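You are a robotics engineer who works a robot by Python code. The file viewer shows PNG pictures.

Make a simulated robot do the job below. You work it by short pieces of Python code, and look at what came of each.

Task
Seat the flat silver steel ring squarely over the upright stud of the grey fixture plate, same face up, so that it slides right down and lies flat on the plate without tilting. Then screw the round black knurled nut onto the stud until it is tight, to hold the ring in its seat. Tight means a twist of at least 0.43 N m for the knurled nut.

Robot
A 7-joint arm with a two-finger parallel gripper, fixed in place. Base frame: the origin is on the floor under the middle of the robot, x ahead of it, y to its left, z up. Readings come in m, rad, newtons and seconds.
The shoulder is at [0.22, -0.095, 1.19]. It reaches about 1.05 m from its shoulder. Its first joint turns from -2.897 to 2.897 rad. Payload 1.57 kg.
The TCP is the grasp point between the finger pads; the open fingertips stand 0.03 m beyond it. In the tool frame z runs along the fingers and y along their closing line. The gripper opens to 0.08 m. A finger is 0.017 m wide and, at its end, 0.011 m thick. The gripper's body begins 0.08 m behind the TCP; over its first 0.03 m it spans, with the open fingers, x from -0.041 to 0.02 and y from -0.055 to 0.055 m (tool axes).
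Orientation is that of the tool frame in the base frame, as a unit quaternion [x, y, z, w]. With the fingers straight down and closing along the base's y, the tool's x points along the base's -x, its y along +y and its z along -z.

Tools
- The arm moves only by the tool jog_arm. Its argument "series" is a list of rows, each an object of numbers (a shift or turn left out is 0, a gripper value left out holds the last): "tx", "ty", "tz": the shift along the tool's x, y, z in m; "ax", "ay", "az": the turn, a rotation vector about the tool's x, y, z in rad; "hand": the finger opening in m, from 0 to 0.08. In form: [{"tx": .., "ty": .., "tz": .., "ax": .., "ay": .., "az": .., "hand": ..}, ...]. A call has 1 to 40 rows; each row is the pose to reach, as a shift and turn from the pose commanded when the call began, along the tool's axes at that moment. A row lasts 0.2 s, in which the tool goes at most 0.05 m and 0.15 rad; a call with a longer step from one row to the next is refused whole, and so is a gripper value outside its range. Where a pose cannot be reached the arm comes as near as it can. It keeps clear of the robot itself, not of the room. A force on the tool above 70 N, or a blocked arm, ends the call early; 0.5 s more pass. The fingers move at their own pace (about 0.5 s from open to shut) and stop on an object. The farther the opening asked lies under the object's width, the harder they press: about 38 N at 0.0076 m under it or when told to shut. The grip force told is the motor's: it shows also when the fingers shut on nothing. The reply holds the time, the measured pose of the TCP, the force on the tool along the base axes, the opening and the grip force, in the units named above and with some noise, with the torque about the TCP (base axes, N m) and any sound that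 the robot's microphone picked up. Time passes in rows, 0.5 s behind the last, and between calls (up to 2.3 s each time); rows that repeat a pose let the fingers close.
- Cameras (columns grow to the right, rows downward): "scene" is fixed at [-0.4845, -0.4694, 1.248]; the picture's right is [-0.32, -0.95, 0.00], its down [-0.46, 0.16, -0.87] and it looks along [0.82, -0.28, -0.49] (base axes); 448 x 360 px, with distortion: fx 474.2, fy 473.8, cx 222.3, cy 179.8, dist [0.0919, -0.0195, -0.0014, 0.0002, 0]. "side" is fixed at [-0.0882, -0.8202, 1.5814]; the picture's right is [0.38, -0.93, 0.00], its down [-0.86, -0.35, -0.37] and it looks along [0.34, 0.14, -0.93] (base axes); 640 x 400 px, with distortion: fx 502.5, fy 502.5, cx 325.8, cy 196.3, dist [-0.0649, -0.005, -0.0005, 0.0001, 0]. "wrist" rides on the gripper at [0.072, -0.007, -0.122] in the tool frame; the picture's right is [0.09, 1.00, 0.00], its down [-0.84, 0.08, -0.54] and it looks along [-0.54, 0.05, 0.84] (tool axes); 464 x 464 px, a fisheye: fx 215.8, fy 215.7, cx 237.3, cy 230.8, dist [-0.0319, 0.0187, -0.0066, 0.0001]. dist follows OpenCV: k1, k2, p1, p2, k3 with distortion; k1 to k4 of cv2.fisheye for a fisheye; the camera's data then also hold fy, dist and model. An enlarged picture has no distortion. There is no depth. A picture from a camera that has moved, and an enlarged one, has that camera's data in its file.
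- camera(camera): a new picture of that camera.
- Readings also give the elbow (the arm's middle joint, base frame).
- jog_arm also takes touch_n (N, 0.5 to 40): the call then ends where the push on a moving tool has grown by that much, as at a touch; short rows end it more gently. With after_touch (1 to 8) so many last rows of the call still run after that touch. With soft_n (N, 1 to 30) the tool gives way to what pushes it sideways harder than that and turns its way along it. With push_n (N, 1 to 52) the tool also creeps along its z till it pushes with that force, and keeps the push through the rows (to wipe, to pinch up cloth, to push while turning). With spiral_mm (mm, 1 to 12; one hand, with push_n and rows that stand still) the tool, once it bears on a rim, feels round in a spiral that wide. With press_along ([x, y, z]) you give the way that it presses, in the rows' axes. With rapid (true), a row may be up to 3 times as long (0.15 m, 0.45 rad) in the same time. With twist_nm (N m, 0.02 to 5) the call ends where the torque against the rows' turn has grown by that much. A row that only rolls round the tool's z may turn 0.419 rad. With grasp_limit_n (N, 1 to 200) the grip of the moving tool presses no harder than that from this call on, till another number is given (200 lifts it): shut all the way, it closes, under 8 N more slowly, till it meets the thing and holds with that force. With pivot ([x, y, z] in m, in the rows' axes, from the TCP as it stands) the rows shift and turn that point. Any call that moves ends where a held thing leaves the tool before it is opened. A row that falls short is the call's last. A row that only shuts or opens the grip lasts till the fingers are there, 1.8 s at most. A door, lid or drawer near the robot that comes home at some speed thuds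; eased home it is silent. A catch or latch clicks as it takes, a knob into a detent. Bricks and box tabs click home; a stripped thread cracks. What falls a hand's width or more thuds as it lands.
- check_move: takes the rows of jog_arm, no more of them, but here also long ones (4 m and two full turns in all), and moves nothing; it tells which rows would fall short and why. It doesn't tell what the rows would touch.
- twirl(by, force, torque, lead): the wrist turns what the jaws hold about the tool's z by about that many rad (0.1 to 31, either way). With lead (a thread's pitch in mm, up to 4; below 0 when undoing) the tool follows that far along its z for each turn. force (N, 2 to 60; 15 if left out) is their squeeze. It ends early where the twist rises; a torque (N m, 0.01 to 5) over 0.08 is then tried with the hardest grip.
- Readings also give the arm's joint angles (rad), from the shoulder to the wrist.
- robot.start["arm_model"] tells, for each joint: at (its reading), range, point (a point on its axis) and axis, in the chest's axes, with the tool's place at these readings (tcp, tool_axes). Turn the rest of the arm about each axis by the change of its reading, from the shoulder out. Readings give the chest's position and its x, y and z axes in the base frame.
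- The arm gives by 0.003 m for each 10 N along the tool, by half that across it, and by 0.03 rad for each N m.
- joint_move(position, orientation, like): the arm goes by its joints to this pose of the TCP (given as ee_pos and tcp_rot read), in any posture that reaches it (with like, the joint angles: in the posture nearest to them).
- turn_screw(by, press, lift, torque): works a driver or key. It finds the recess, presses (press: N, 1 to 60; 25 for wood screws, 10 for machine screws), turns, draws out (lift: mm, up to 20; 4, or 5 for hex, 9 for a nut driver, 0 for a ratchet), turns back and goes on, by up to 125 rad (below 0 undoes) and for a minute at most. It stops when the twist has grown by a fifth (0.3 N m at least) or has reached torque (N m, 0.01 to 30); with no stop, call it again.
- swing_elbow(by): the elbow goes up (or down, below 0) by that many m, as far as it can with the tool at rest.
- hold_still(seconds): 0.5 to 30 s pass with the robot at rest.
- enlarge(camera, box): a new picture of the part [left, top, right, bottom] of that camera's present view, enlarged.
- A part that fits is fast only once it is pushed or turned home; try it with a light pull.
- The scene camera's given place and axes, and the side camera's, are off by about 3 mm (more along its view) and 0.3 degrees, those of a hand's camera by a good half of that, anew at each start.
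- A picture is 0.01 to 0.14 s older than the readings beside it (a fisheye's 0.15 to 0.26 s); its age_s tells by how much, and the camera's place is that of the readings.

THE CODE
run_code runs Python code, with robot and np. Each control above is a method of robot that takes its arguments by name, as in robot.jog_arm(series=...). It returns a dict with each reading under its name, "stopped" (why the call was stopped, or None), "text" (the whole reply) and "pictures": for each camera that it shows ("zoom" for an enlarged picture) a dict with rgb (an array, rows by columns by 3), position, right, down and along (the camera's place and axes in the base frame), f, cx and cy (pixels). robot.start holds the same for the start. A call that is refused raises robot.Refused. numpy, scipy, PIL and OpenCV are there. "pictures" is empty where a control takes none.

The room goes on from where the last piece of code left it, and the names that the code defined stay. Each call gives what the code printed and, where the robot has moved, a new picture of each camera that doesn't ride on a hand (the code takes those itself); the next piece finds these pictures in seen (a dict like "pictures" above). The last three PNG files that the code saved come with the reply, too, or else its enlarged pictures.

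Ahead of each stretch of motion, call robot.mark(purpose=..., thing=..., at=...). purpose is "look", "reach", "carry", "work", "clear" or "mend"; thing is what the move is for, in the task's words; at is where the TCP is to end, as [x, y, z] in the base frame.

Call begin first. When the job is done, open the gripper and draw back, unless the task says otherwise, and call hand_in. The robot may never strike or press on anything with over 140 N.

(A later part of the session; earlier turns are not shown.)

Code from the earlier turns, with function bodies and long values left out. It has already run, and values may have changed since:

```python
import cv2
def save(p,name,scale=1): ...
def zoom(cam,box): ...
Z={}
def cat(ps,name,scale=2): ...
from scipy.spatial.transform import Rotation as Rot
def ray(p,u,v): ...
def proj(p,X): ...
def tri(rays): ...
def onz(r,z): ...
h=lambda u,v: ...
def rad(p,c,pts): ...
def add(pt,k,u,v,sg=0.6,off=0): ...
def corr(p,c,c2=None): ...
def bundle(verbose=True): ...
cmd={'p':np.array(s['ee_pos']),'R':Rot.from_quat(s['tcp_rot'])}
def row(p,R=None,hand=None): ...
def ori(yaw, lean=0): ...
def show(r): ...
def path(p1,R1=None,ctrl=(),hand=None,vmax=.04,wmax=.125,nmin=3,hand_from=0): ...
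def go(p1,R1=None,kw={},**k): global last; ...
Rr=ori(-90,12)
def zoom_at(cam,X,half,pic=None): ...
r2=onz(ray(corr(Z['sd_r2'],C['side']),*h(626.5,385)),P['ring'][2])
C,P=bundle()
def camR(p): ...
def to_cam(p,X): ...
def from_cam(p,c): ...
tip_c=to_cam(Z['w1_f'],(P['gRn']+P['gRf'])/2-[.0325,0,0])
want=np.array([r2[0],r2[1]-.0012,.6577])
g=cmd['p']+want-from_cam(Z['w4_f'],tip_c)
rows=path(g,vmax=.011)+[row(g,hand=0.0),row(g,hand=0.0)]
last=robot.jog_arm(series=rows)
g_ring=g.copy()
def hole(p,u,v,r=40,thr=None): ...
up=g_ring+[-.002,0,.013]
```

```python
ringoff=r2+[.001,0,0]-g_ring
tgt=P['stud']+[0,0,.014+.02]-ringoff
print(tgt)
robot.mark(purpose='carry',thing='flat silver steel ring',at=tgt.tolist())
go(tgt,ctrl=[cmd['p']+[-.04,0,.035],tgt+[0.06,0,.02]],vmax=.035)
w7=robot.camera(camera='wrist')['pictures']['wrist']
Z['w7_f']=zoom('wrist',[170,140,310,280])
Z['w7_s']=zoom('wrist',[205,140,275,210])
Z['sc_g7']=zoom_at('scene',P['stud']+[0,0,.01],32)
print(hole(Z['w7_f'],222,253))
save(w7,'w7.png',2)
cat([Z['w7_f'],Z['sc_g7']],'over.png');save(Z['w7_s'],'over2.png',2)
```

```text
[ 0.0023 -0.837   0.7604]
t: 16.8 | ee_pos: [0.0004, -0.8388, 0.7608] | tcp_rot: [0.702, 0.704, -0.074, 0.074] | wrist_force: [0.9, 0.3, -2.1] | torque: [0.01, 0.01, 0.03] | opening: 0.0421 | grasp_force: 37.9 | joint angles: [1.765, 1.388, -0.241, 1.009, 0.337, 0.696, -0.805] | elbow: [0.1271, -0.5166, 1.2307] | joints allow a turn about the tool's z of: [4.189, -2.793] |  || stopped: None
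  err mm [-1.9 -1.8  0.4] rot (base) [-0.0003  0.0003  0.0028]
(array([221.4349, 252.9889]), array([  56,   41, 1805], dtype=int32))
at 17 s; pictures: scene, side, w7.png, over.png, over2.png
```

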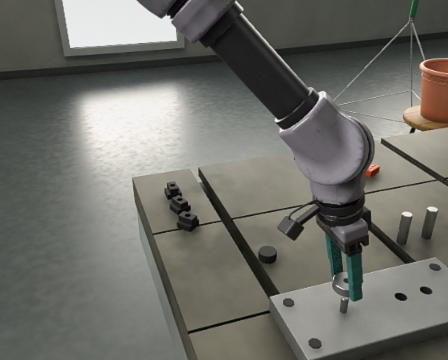

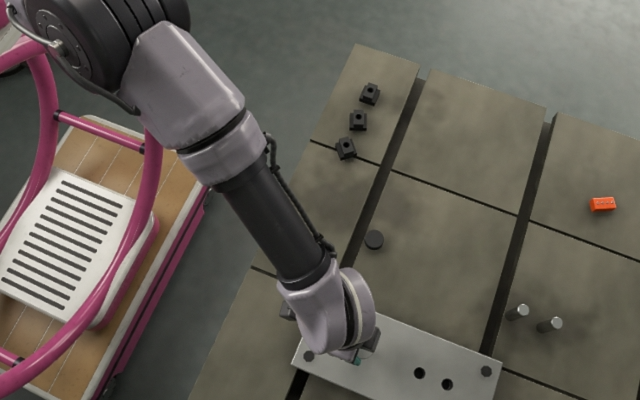

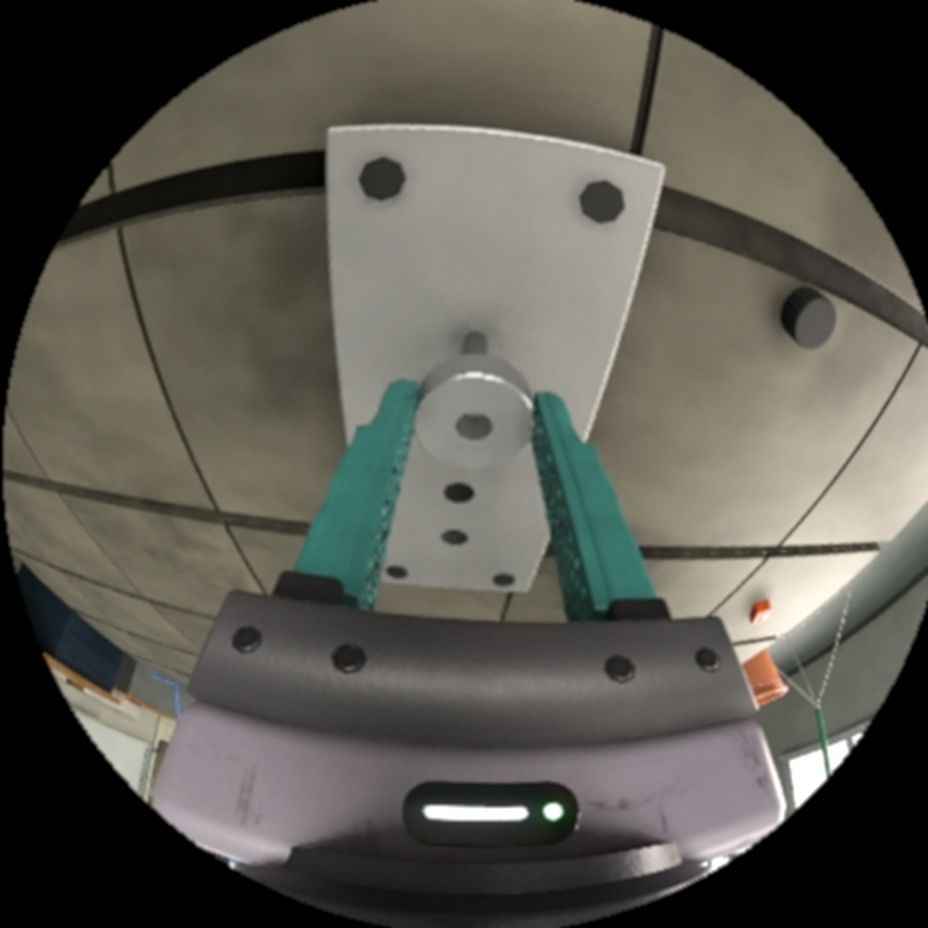

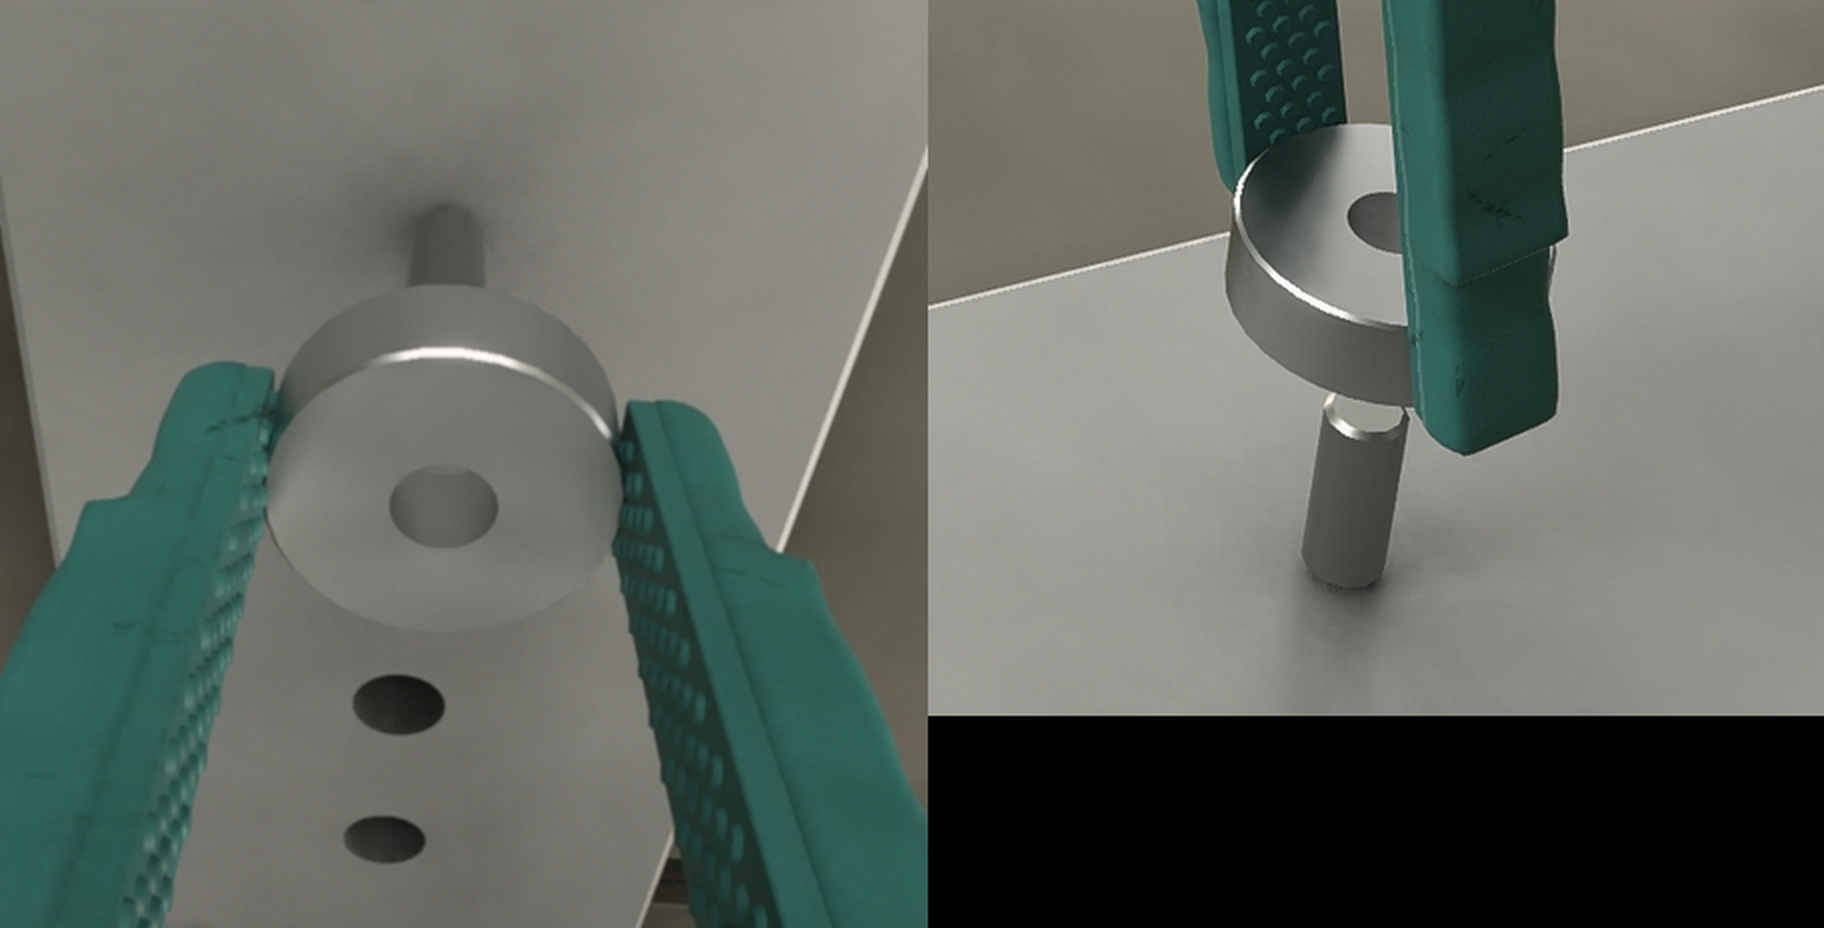

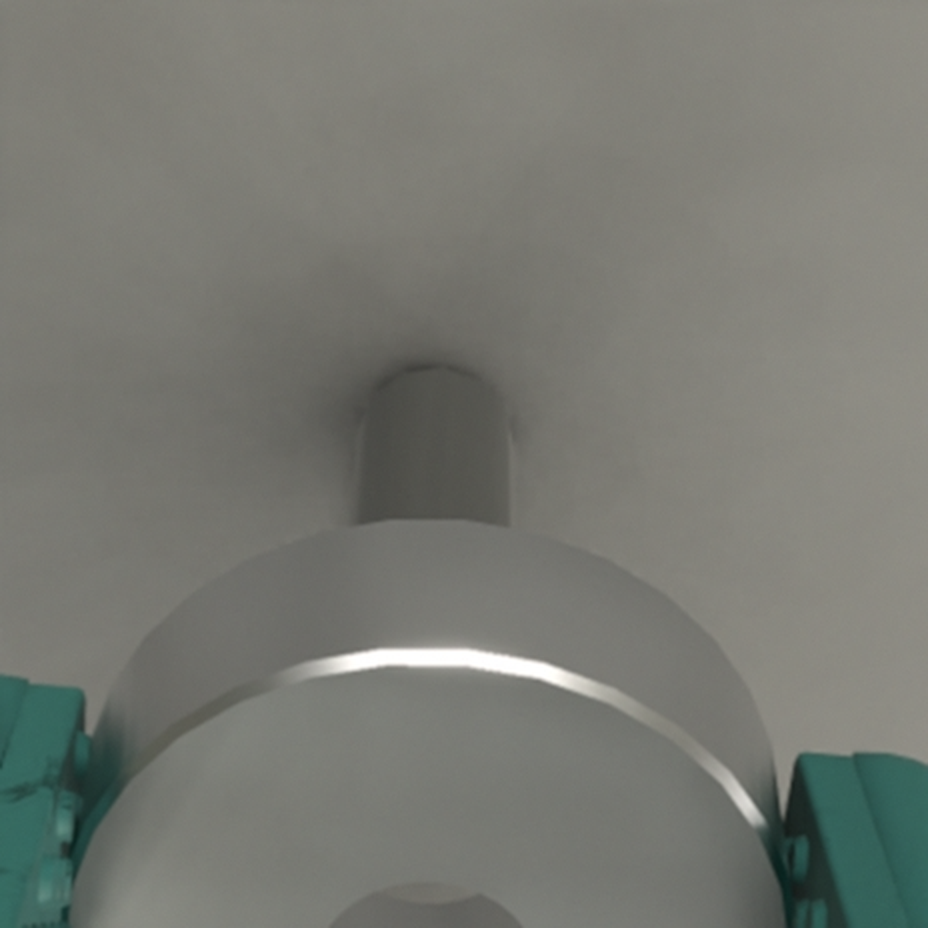

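```python
Z['w7_b2']=zoom('wrist',[161,59,221,119]);Z['w7_b1']=zoom('wrist',[271,71,331,131]);Z['w7_nut']=zoom('wrist',[380,134,430,184])
def blob(k,X,cam,r):
    u,v=proj(corr(Z[k],C[cam]),X)[0]
    c,st=hole(Z[k],u,v,r);print(k,(u,v),c,st);return c*2+.5
add('b1','w7_b1',*blob('w7_b1',P['b1'],'wrist',110),2.5);add('b2','w7_b2',*blob('w7_b2',P['b2'],'wrist',110),2.5)
add('h1','w7_f',398.5,705.5);add('h2','w7_f',384.5,840)
add('held','w7_f',443.4,506.8);add('held','sc_g7',467.5,222.5,1)
C,P=bundle(False)
print(C['w7'],'held',P['held'],'stud',P['stud'],P['held']-P['stud'],P['h1'])
def circ(c,r,n=48):
    a=np.linspace(0,2*np.pi,n,endpoint=False);return np.array(c)+np.stack([r*np.cos(a),r*np.sin(a),0*a],1)
def overlay(k,cam,circles,scale=3,shot=None):
    p=corr(Z[k],C[cam],C.get(shot))
    im=cv2.resize(Z[k]['rgb'],None,fx=scale,fy=scale,interpolation=cv2.INTER_CUBIC)
    for c,r in circles:
        for u,v in proj(p,circ(c,r,48 if r>.01 else 20)): cv2.circle(im,(int(round((u+.5)*scale-.5)),int(round((v+.5)*scale-.5))),1,(255,0,0),-1)
    return {'rgb':im}
cs=[(P['held'],.00645),(P['held']-[0,0,.0006],.0216),(P['held']-[0,0,.0134],.0216),(P['stud']-[0,0,.0012],.0059),(P['stud']-[0,0,.0285],.0059)]
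save(overlay('sc_g7','scene',cs),'o1.png');save(overlay('w7_s','wrist',cs,2,'w7'),'o2.png');save(Z['w7_nut'],'o3.png',2)
```

```text
w7_b1 (np.float64(217.81265815551143), np.float64(264.51795541557203)) [201.7873 268.506 ] [  127   151 14378]
w7_b2 (np.float64(262.78705009951983), np.float64(264.92227169727346)) [256.8302 272.6907] [  124   157 14132]
[ 0.0002 -0.0001 -0.0002  0.0009  0.0004  0.0006] held [ 0.0014 -0.8445  0.746 ] stud [ 0.0008 -0.8444  0.7123] [ 0.0006 -0.0002  0.0337] [ 0.0007 -0.9543  0.6828]
at 17 s; pictures: o1.png, o2.png, o3.png
```

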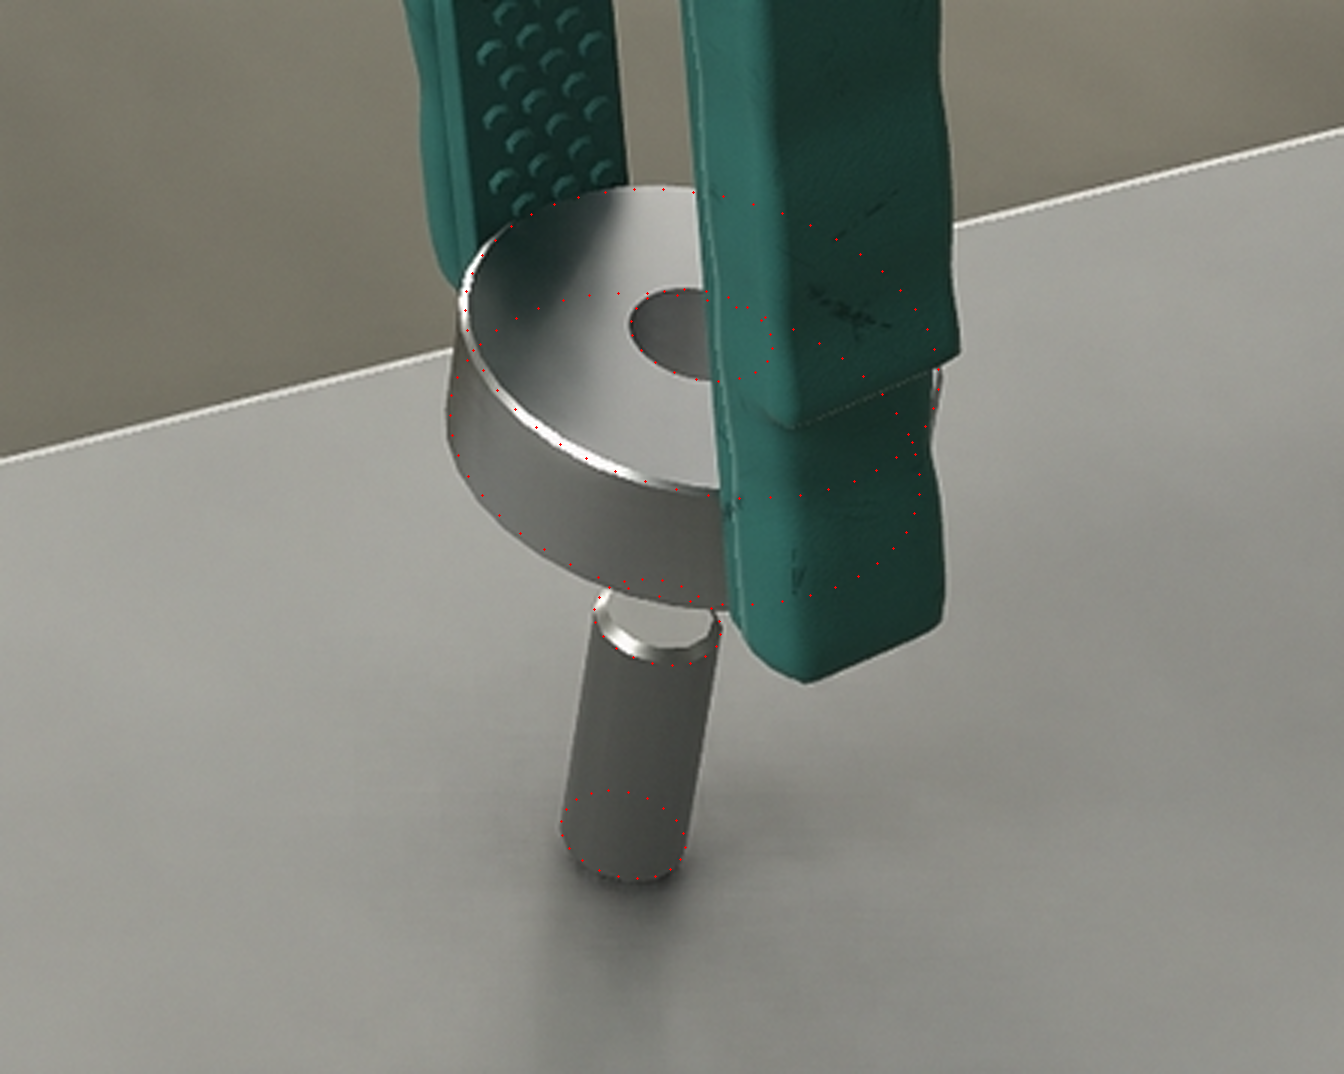

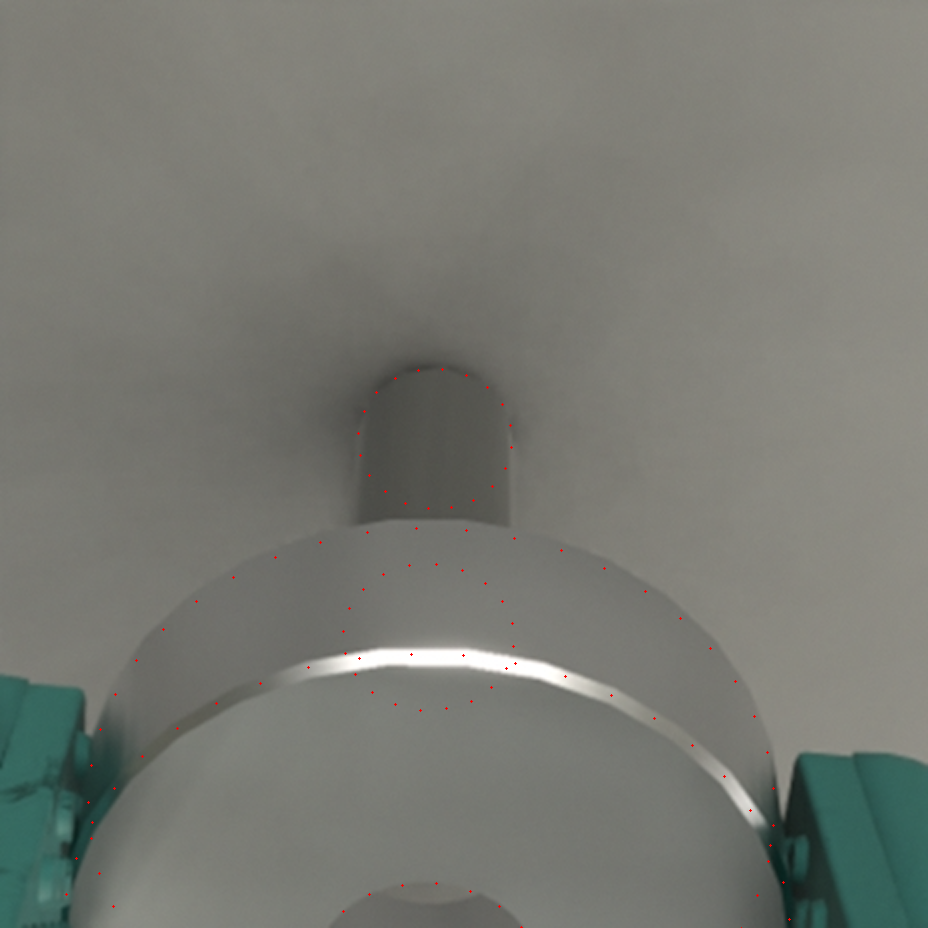

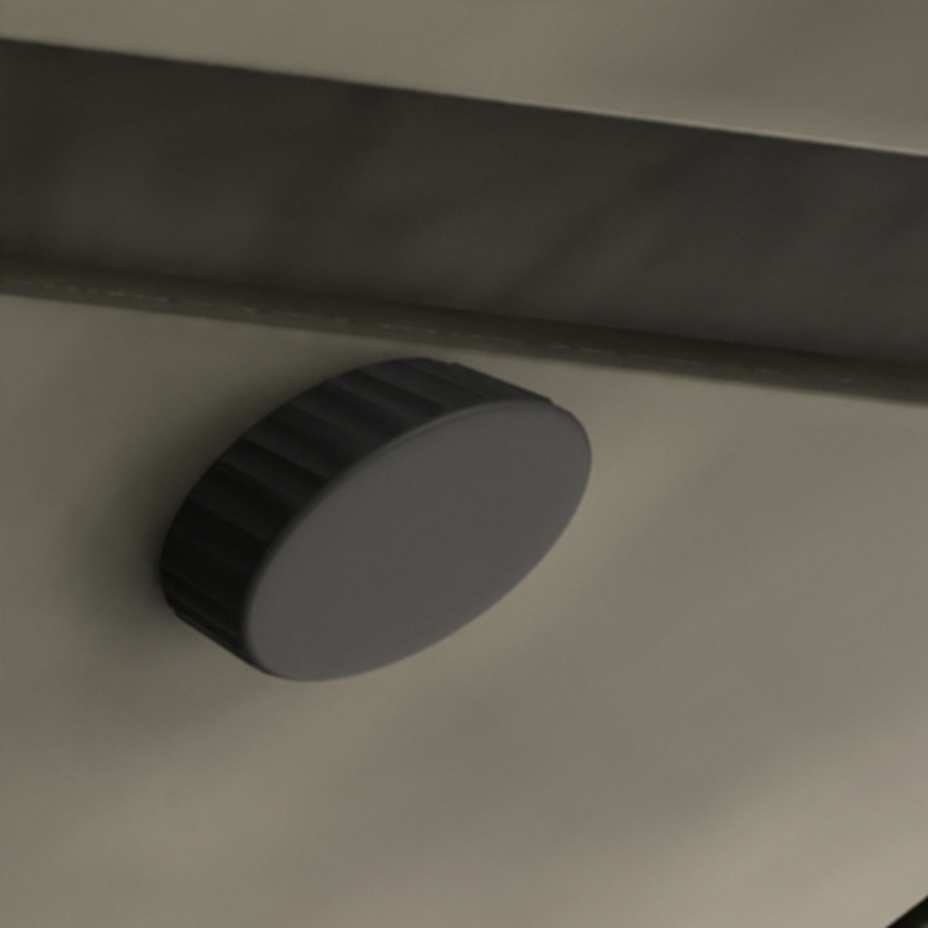

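```python
p_over=cmd['p'].copy()
seat=p_over+[-.0004,.0002,-.0515]
robot.mark(purpose='carry',thing='flat silver steel ring',at=seat.tolist())
rows=[row(p_over+[-.0004*min(1,d/.01),.0002*min(1,d/.01),-d]) for d in [.004,.009,.014,.018,.021,.024,.028,.033,.038,.042,.045,.047,.0485,.05,.0515]]
last=robot.jog_arm(series=rows,touch_n=6);show(last)
if last['stopped']: cmd['p']=np.array(last['ee_pos']);cmd['R']=Rot.from_quat(last['tcp_rot'])
else: cmd['p']=seat
Z['w8_f']=zoom('wrist',[170,140,310,280])
Z['sc_g8']=zoom_at('scene',P['stud']+[0,0,-.01],32)
cat([Z['w8_f'],Z['sc_g8']],'seat.png')
```

```text
t: 18.6 | ee_pos: [0.0009, -0.8389, 0.7417] | tcp_rot: [0.702, 0.704, -0.074, 0.074] | wrist_force: [-0.1, 0.1, -0.7] | torque: [0.03, 0.02, 0.0] | opening: 0.0421 | grasp_force: 37.9 | joint angles: [1.768, 1.429, -0.237, 0.97, 0.337, 0.691, -0.798] | elbow: [0.1237, -0.5196, 1.2101] | joints allow a turn about the tool's z of: [4.189, -2.793] |  || stopped: stopped in row 7: the force on the tool changed by as much as was asked; the commanded pose now lies on the row's line, as far along as the tool got
  extra: stopped in row 7: the force on the tool changed by as much as was asked; the commanded pose now lies on the row's line, as far along as the tool got
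at 19 s; pictures: scene, side, seat.png
```

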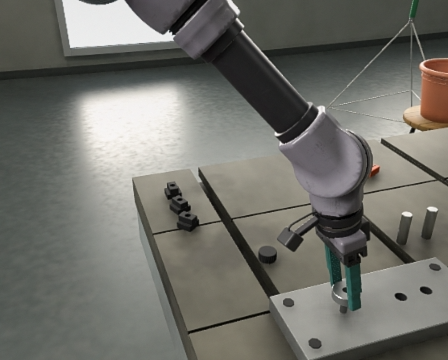

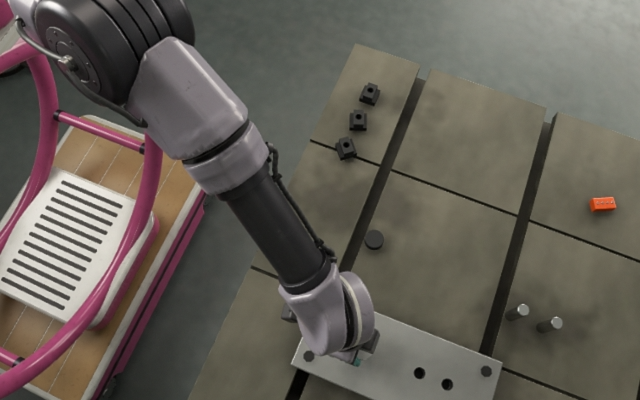

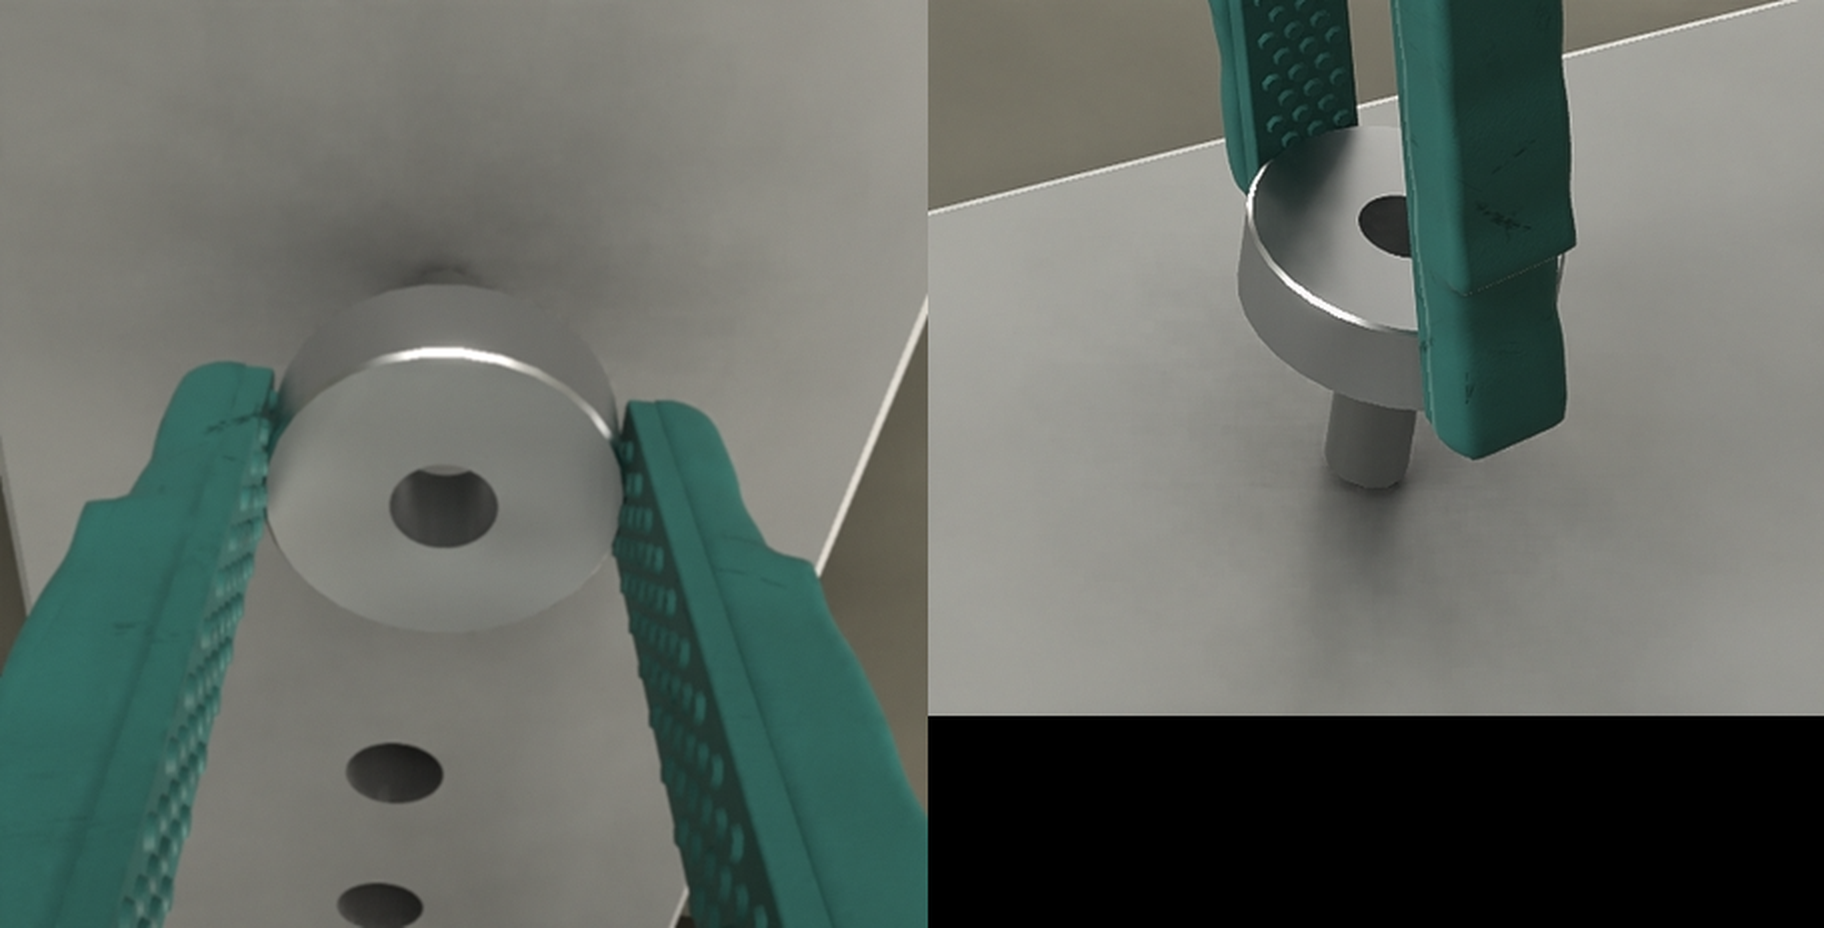

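```python
w8=robot.camera(camera='wrist')['pictures']['wrist']
Z['w8_b2']=zoom_at('wrist',P['b2'],30,w8);Z['w8_b1']=zoom_at('wrist',P['b1'],30,w8)
Z['w8_s']=zoom('wrist',[205,160,275,230])
add('b1','w8_b1',*blob('w8_b1',P['b1'],'wrist',110),2.5);add('b2','w8_b2',*blob('w8_b2',P['b2'],'wrist',110),2.5)
add('h1','w8_f',394.5,773.5);add('h2','w8_f',380,906.5)
# bore in the scene picture by template shift from the earlier one
def edgeim(p): 
    g_=cv2.GaussianBlur(p['rgb'].astype(np.float32),(0,0),1);return g_
T=edgeim(Z['sc_g7'])[40:235,235:325]
m=cv2.matchTemplate(edgeim(Z['sc_g8']),T,cv2.TM_CCOEFF_NORMED);print(cv2.minMaxLoc(m))
add('held8','w8_f',443.4,506.8);add('held8','sc_g8',478.3,226.5,1)
C,P=bundle(False)
print(C['w8'],'held',P['held8'],'stud',P['stud'],P['held8']-P['stud'],P['held']-P['stud'])
cs=[(P['held8'],.00645),(P['held8']-[0,0,.0006],.0218),(P['held8']-[0,0,.0136],.0218),(P['stud'],.0047),(P['stud']-[0,0,.0285],.0059)]
save(overlay('sc_g8','scene',cs),'o1.png');save(overlay('w8_s','wrist',cs,3,'w8'),'o2.png')
```

```text
w8_b1 (np.float64(201.6765663038022), np.float64(273.0926990305089)) [191.5348 267.1573] [  142   164 17518]
w8_b2 (np.float64(260.1373035045177), np.float64(270.4669351271126)) [255.2901 266.8881] [  139   175 17595]
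(-0.39086535573005676, 0.9488354921340942, (73, 87), (239, 43))
[ 0.0004  0.0002 -0.     -0.0005  0.0008  0.0005] held [ 0.0012 -0.8456  0.7262] stud [ 0.0006 -0.8446  0.7118] [ 0.0006 -0.0011  0.0144] [ 0.0007 -0.0003  0.0337]
at 19 s; pictures: o1.png, o2.png
```

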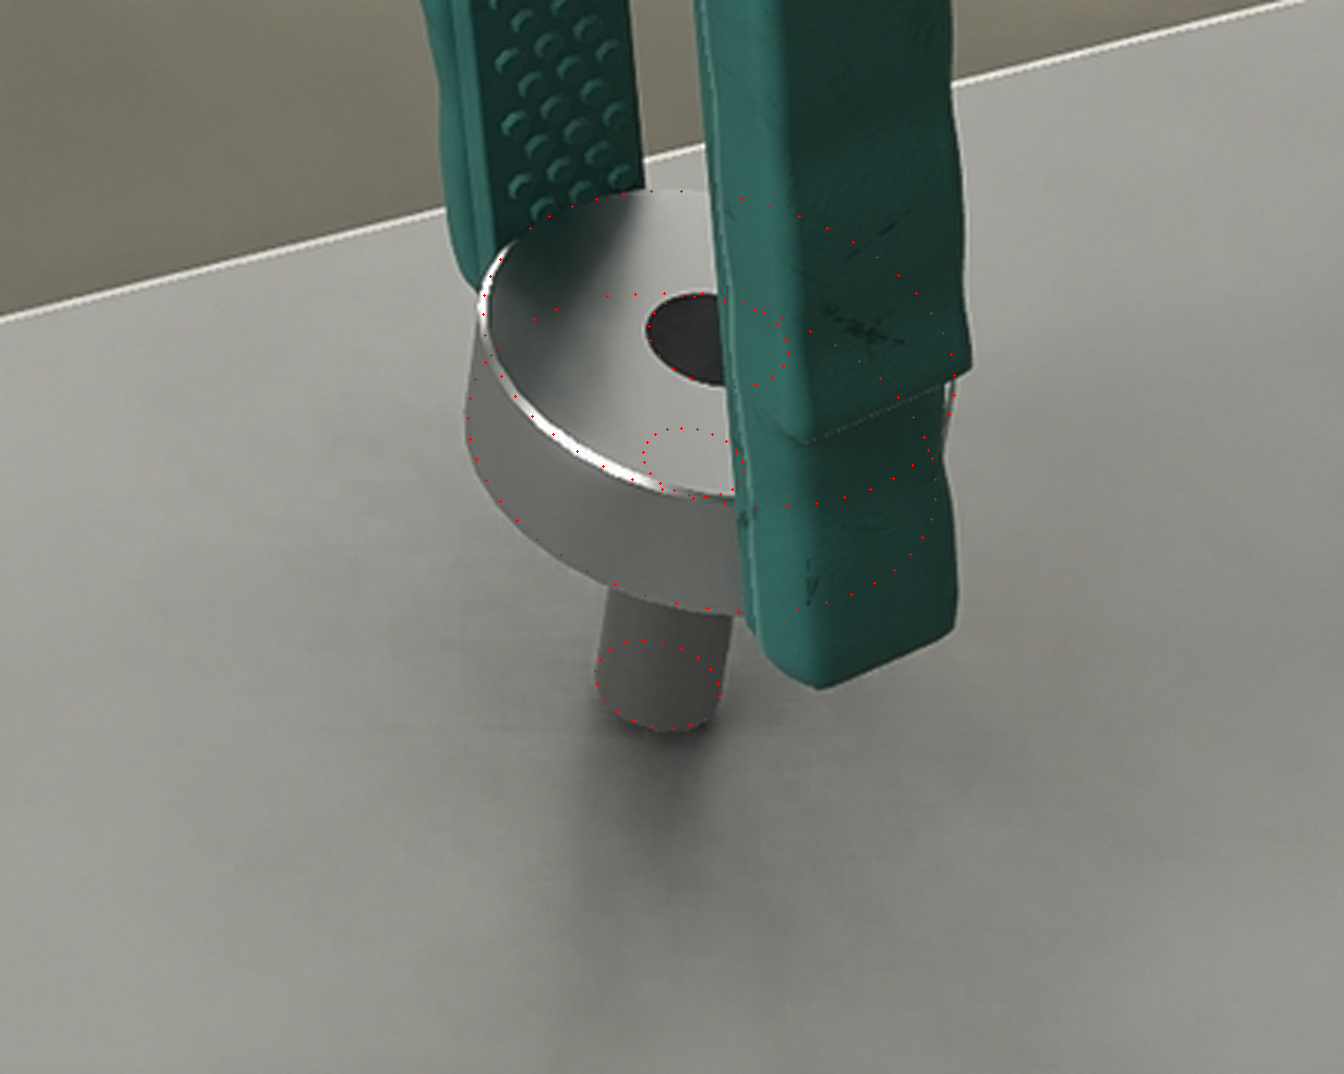

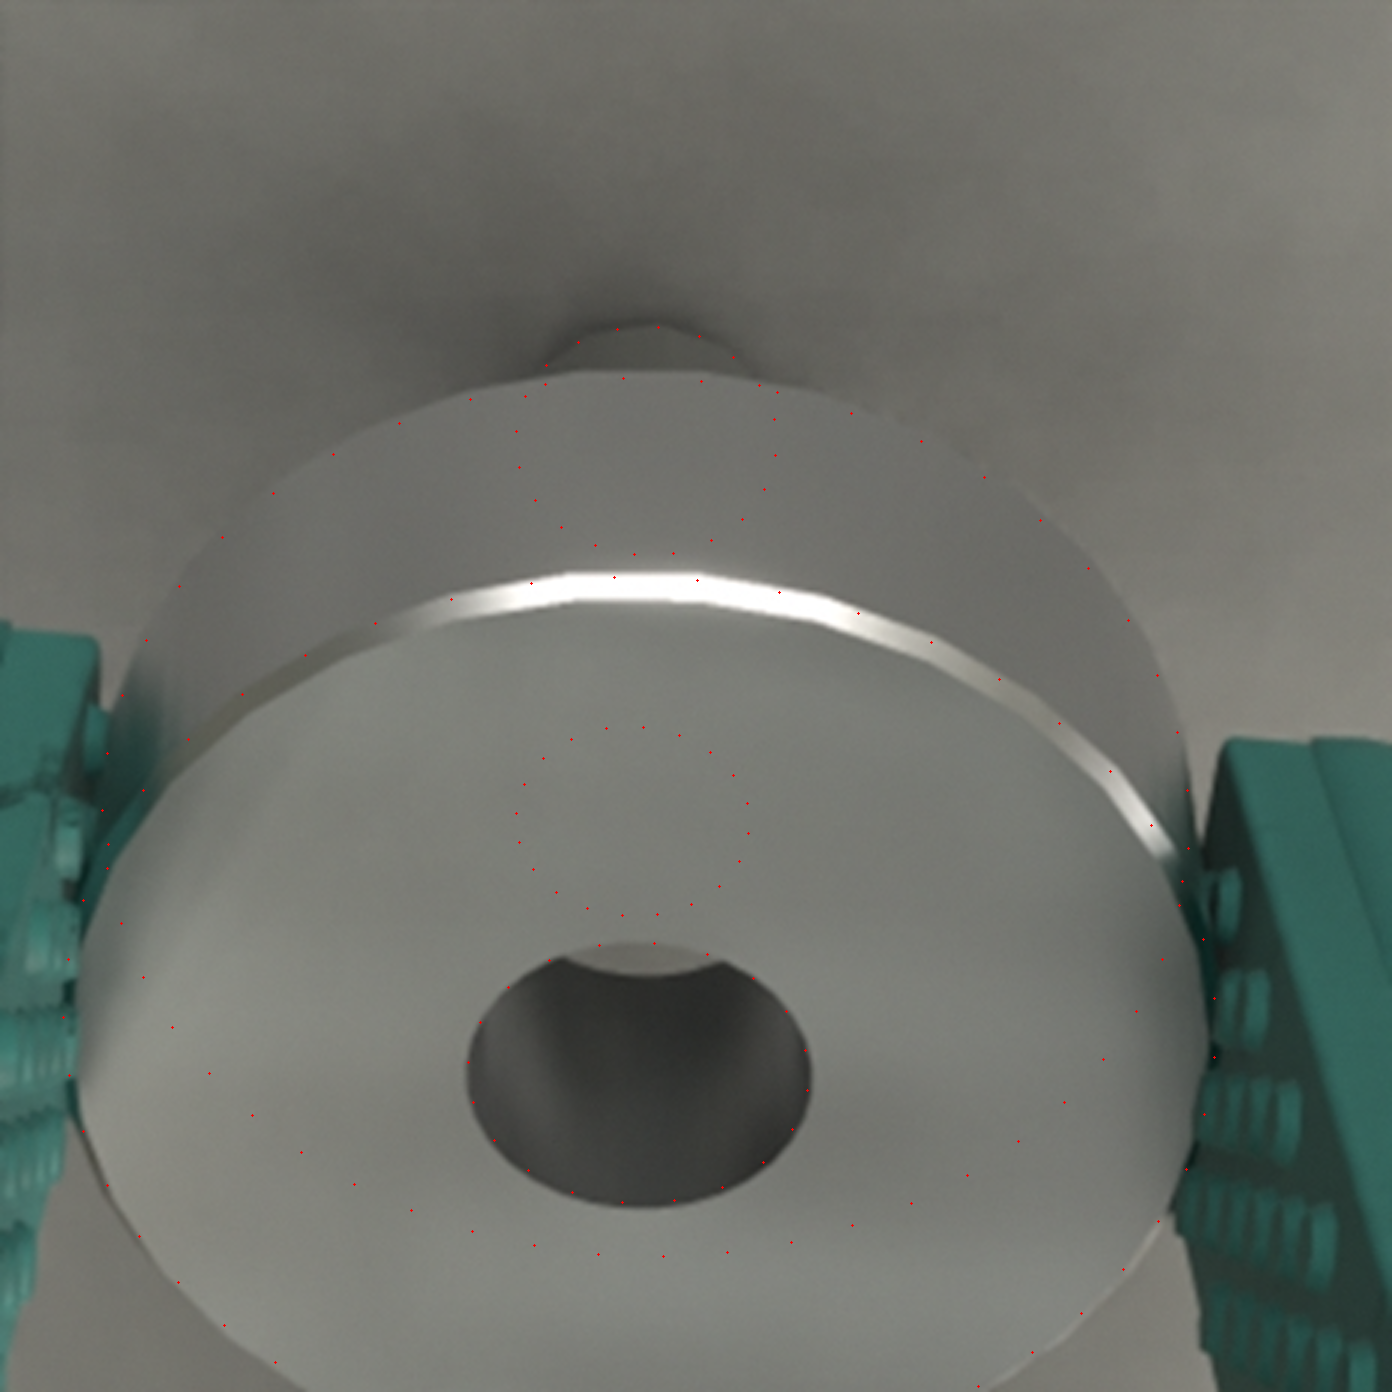

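```python
cmd['p']=np.array([p_over[0]-.0004,p_over[1]+.0002,p_over[2]-.0193]);cmd['R']=Rr
pa=cmd['p'].copy();dxy=np.array([-.0006,.0011,0])
seat=pa+dxy+[0,0,-.032]
robot.mark(purpose='carry',thing='flat silver steel ring',at=seat.tolist())
rows=[row(pa+dxy+[0,0,-d]) for d in [0,.0005,.0015,.003,.006,.010,.015,.020,.024,.027,.029,.0305,.032]]
last=robot.jog_arm(series=rows,touch_n=6);show(last)
cmd['p']=np.array([seat[0],seat[1],last['ee_pos'][2]]) if last['stopped'] else seat
Z['w9_f']=zoom('wrist',[170,140,310,280])
Z['sc_g9']=zoom_at('scene',P['stud']+[0,0,-.01],32)
cat([Z['w9_f'],Z['sc_g9']],'seat.png')
```

```text
t: 20.2 | ee_pos: [-0.0004, -0.8359, 0.7423] | tcp_rot: [0.702, 0.704, -0.074, 0.074] | wrist_force: [0.1, 0.2, -1.7] | torque: [0.02, -0.02, 0.03] | opening: 0.0421 | grasp_force: 37.4 | joint angles: [1.77, 1.424, -0.234, 0.983, 0.34, 0.682, -0.799] | elbow: [0.1211, -0.5197, 1.2146] | joints allow a turn about the tool's z of: [4.189, -2.793] |  || stopped: stopped in row 6: the force on the tool changed by as much as was asked; the commanded pose now lies on the row's line, as far along as the tool got
  extra: stopped in row 6: the force on the tool changed by as much as was asked; the commanded pose now lies on the row's line, as far along as the tool got
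at 20 s; pictures: scene, side, seat.png
```

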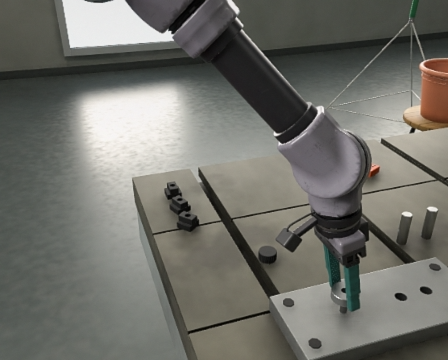

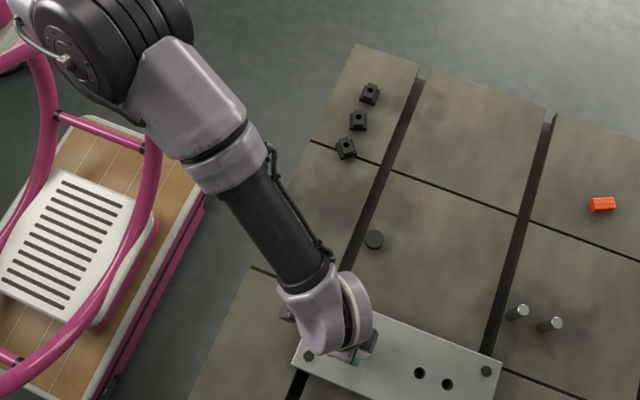

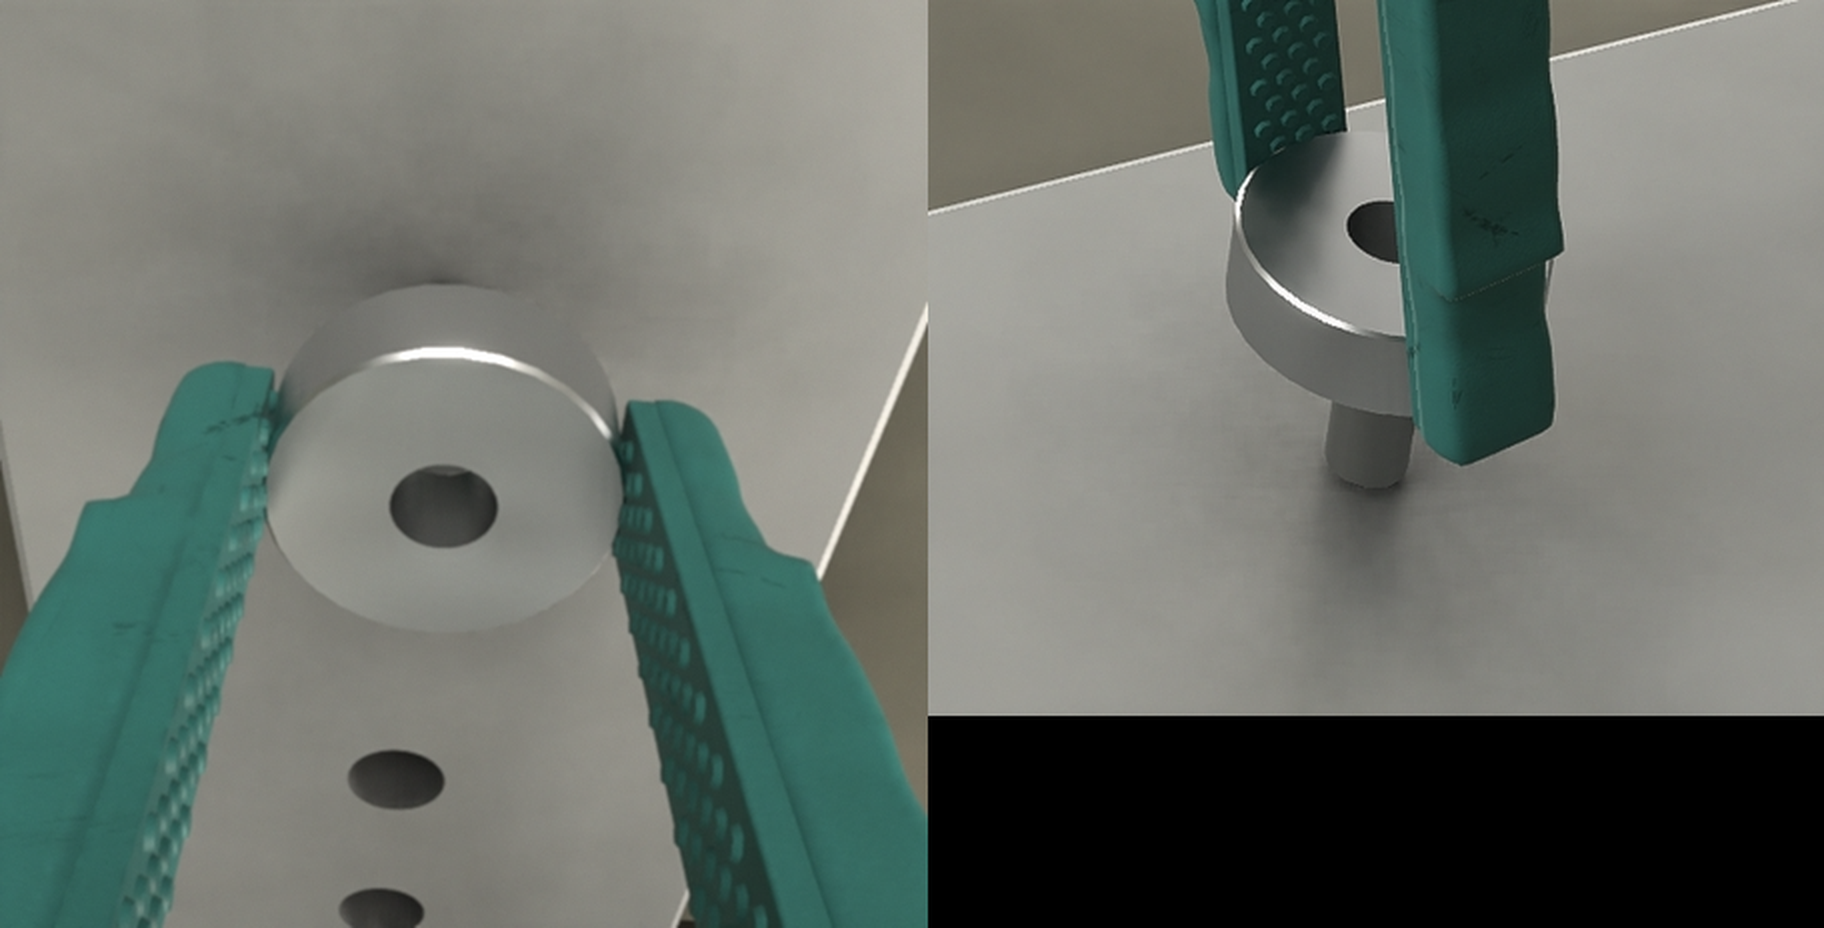

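```python
w9=robot.camera(camera='wrist')['pictures']['wrist']
Z['w9_b2']=zoom_at('wrist',P['b2'],30,w9);Z['w9_b1']=zoom_at('wrist',P['b1'],30,w9)
Z['w9_s']=zoom('wrist',[205,160,275,230])
add('b1','w9_b1',*blob('w9_b1',P['b1'],'wrist',110),2.5);add('b2','w9_b2',*blob('w9_b2',P['b2'],'wrist',110),2.5)
add('h1','w9_f',396.5,780.5);add('h2','w9_f',381.5,912)
def subpix(m):
    _,mx,_,(x,y)=cv2.minMaxLoc(m)
    dx=(m[y,x-1]-m[y,x+1])/2/(m[y,x-1]+m[y,x+1]-2*mx);dy=(m[y-1,x]-m[y+1,x])/2/(m[y-1,x]+m[y+1,x]-2*mx)
    return np.array([x+dx,y+dy]),mx
T=edgeim(Z['sc_g8'])[85:185,200:300]
d,q=subpix(cv2.matchTemplate(edgeim(Z['sc_g9']),T,cv2.TM_CCOEFF_NORMED));d=(d-[200,85])*2;print(d,q)
add('held9','w9_f',443.4,506.8);add('held9','sc_g9',478.3+d[0],226.5+d[1],1)
C,P=bundle(False)
print(C['w9'],P['held9']-P['stud'],P['held8']-P['stud'],P['held']-P['stud'])
cs=[(P['held9'],.00655),(P['held9']-[0,0,.0143],.00655),(P['stud'],.0047),(P['stud']-[0,0,.0012],.006),(P['stud']-[0,0,.0285],.0059)]
save(overlay('w9_s','wrist',cs,3,'w9'),'o2.png')
```

```text
w9_b1 (np.float64(204.22193339720565), np.float64(269.17986664424006)) [202.8595 269.3892] [  144   165 17818]
w9_b2 (np.float64(257.0718437308451), np.float64(270.00733576227424)) [257.7724 270.8789] [  140   172 17452]
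[-12.2081   5.6038] 0.998601496219635
[ 0.     -0.0001  0.0001  0.0005 -0.0001  0.0002] [0.0002 0.0011 0.0145] [ 0.0006 -0.0011  0.0144] [ 0.0007 -0.0003  0.0336]
at 20 s; pictures: o2.png
```

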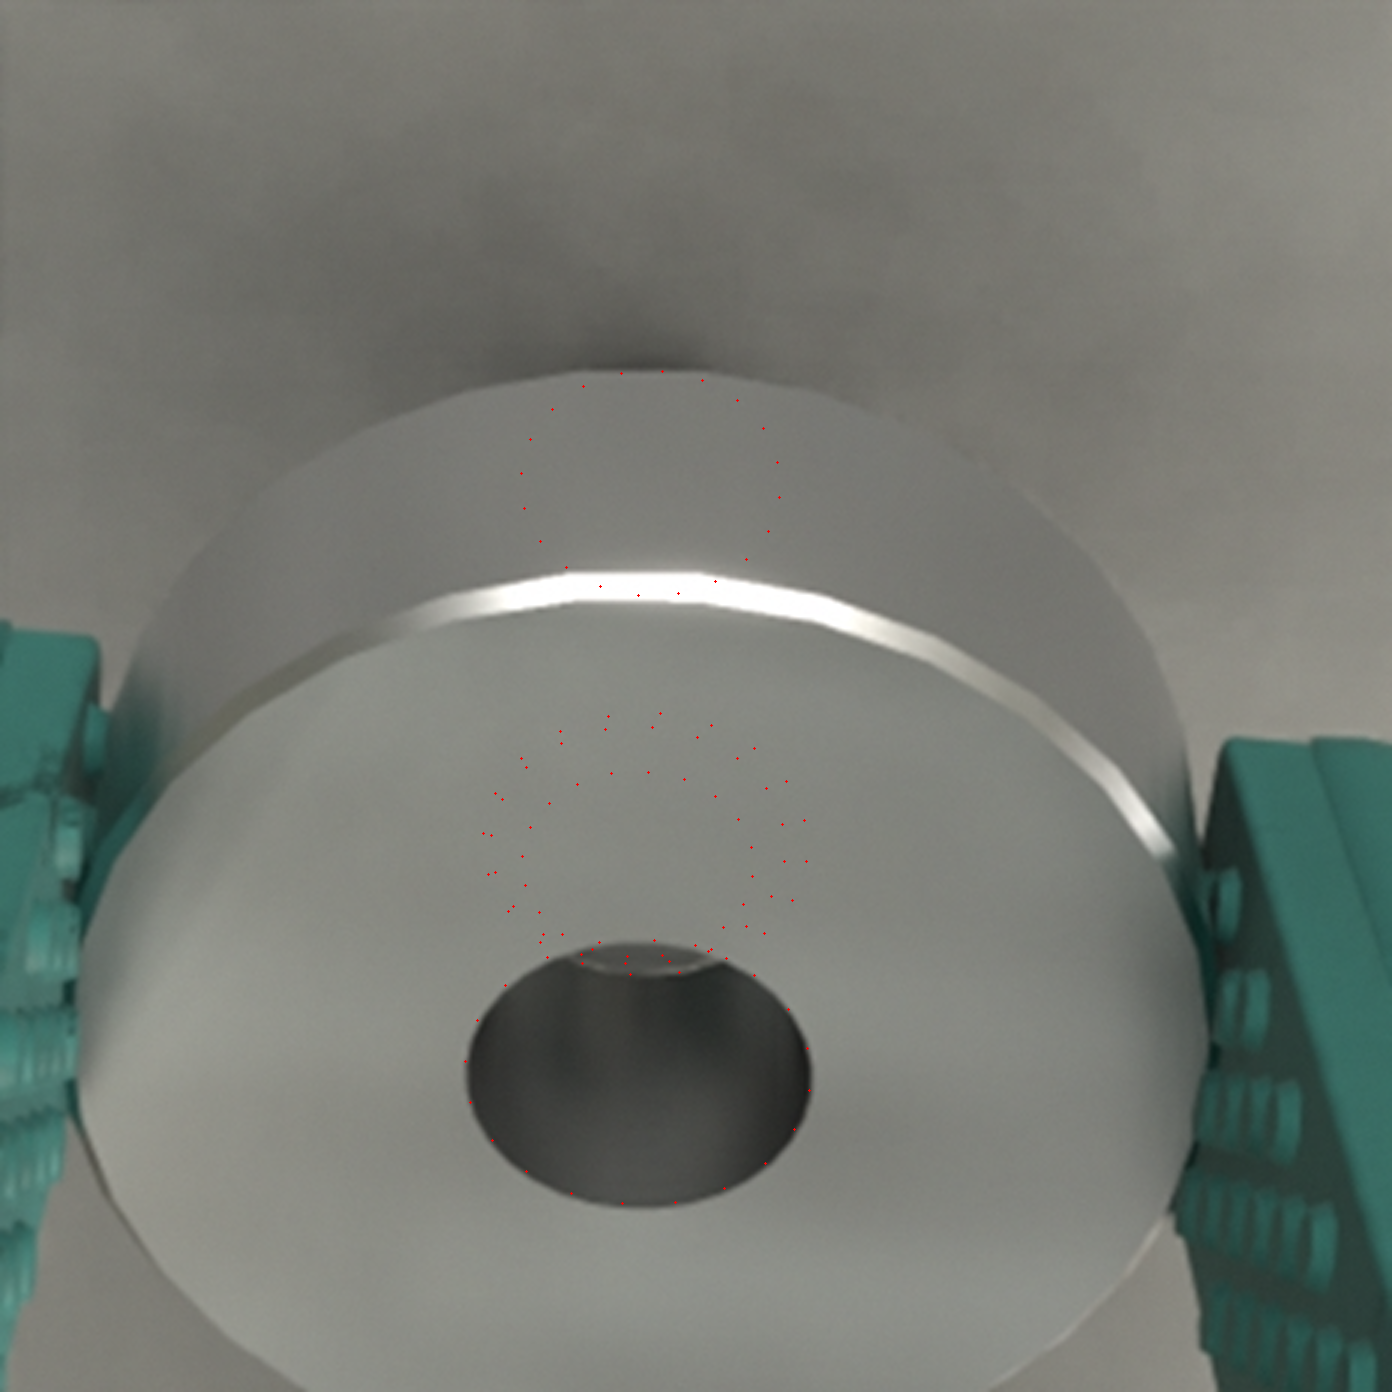

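```python
pa=cmd['p'].copy()
down_t=Rr.inv().apply([0,0,-1]).tolist()
robot.mark(purpose='work',thing='flat silver steel ring',at=(pa+[-.0002,-.0015,-.029]).tolist())
rows=[row(pa+np.array([-.0002,-.0016,0])*t) for t in [.3,.5,.65,.8,.9,1]]
last=robot.jog_arm(series=rows,push_n=3,press_along=down_t);show(last)
cmd['p']=np.array([pa[0]-.0002,pa[1]-.0016,last['ee_pos'][2]])
Z['w10_f']=zoom('wrist',[170,140,310,280])
Z['sc_g10']=zoom_at('scene',P['stud']+[0,0,-.01],32)
cat([Z['w10_f'],Z['sc_g10']],'seat.png')
```

```text
t: 21.8 | ee_pos: [-0.0005, -0.8393, 0.7346] | tcp_rot: [0.702, 0.704, -0.074, 0.074] | wrist_force: [-0.7, 0.4, -1.8] | torque: [-0.03, 0.02, -0.03] | opening: 0.0421 | grasp_force: 38.2 | joint angles: [1.772, 1.445, -0.237, 0.955, 0.337, 0.689, -0.796] | elbow: [0.1241, -0.5182, 1.2056] | joints allow a turn about the tool's z of: [4.189, -2.793] |  || stopped: None
at 22 s; pictures: scene, side, seat.png
```

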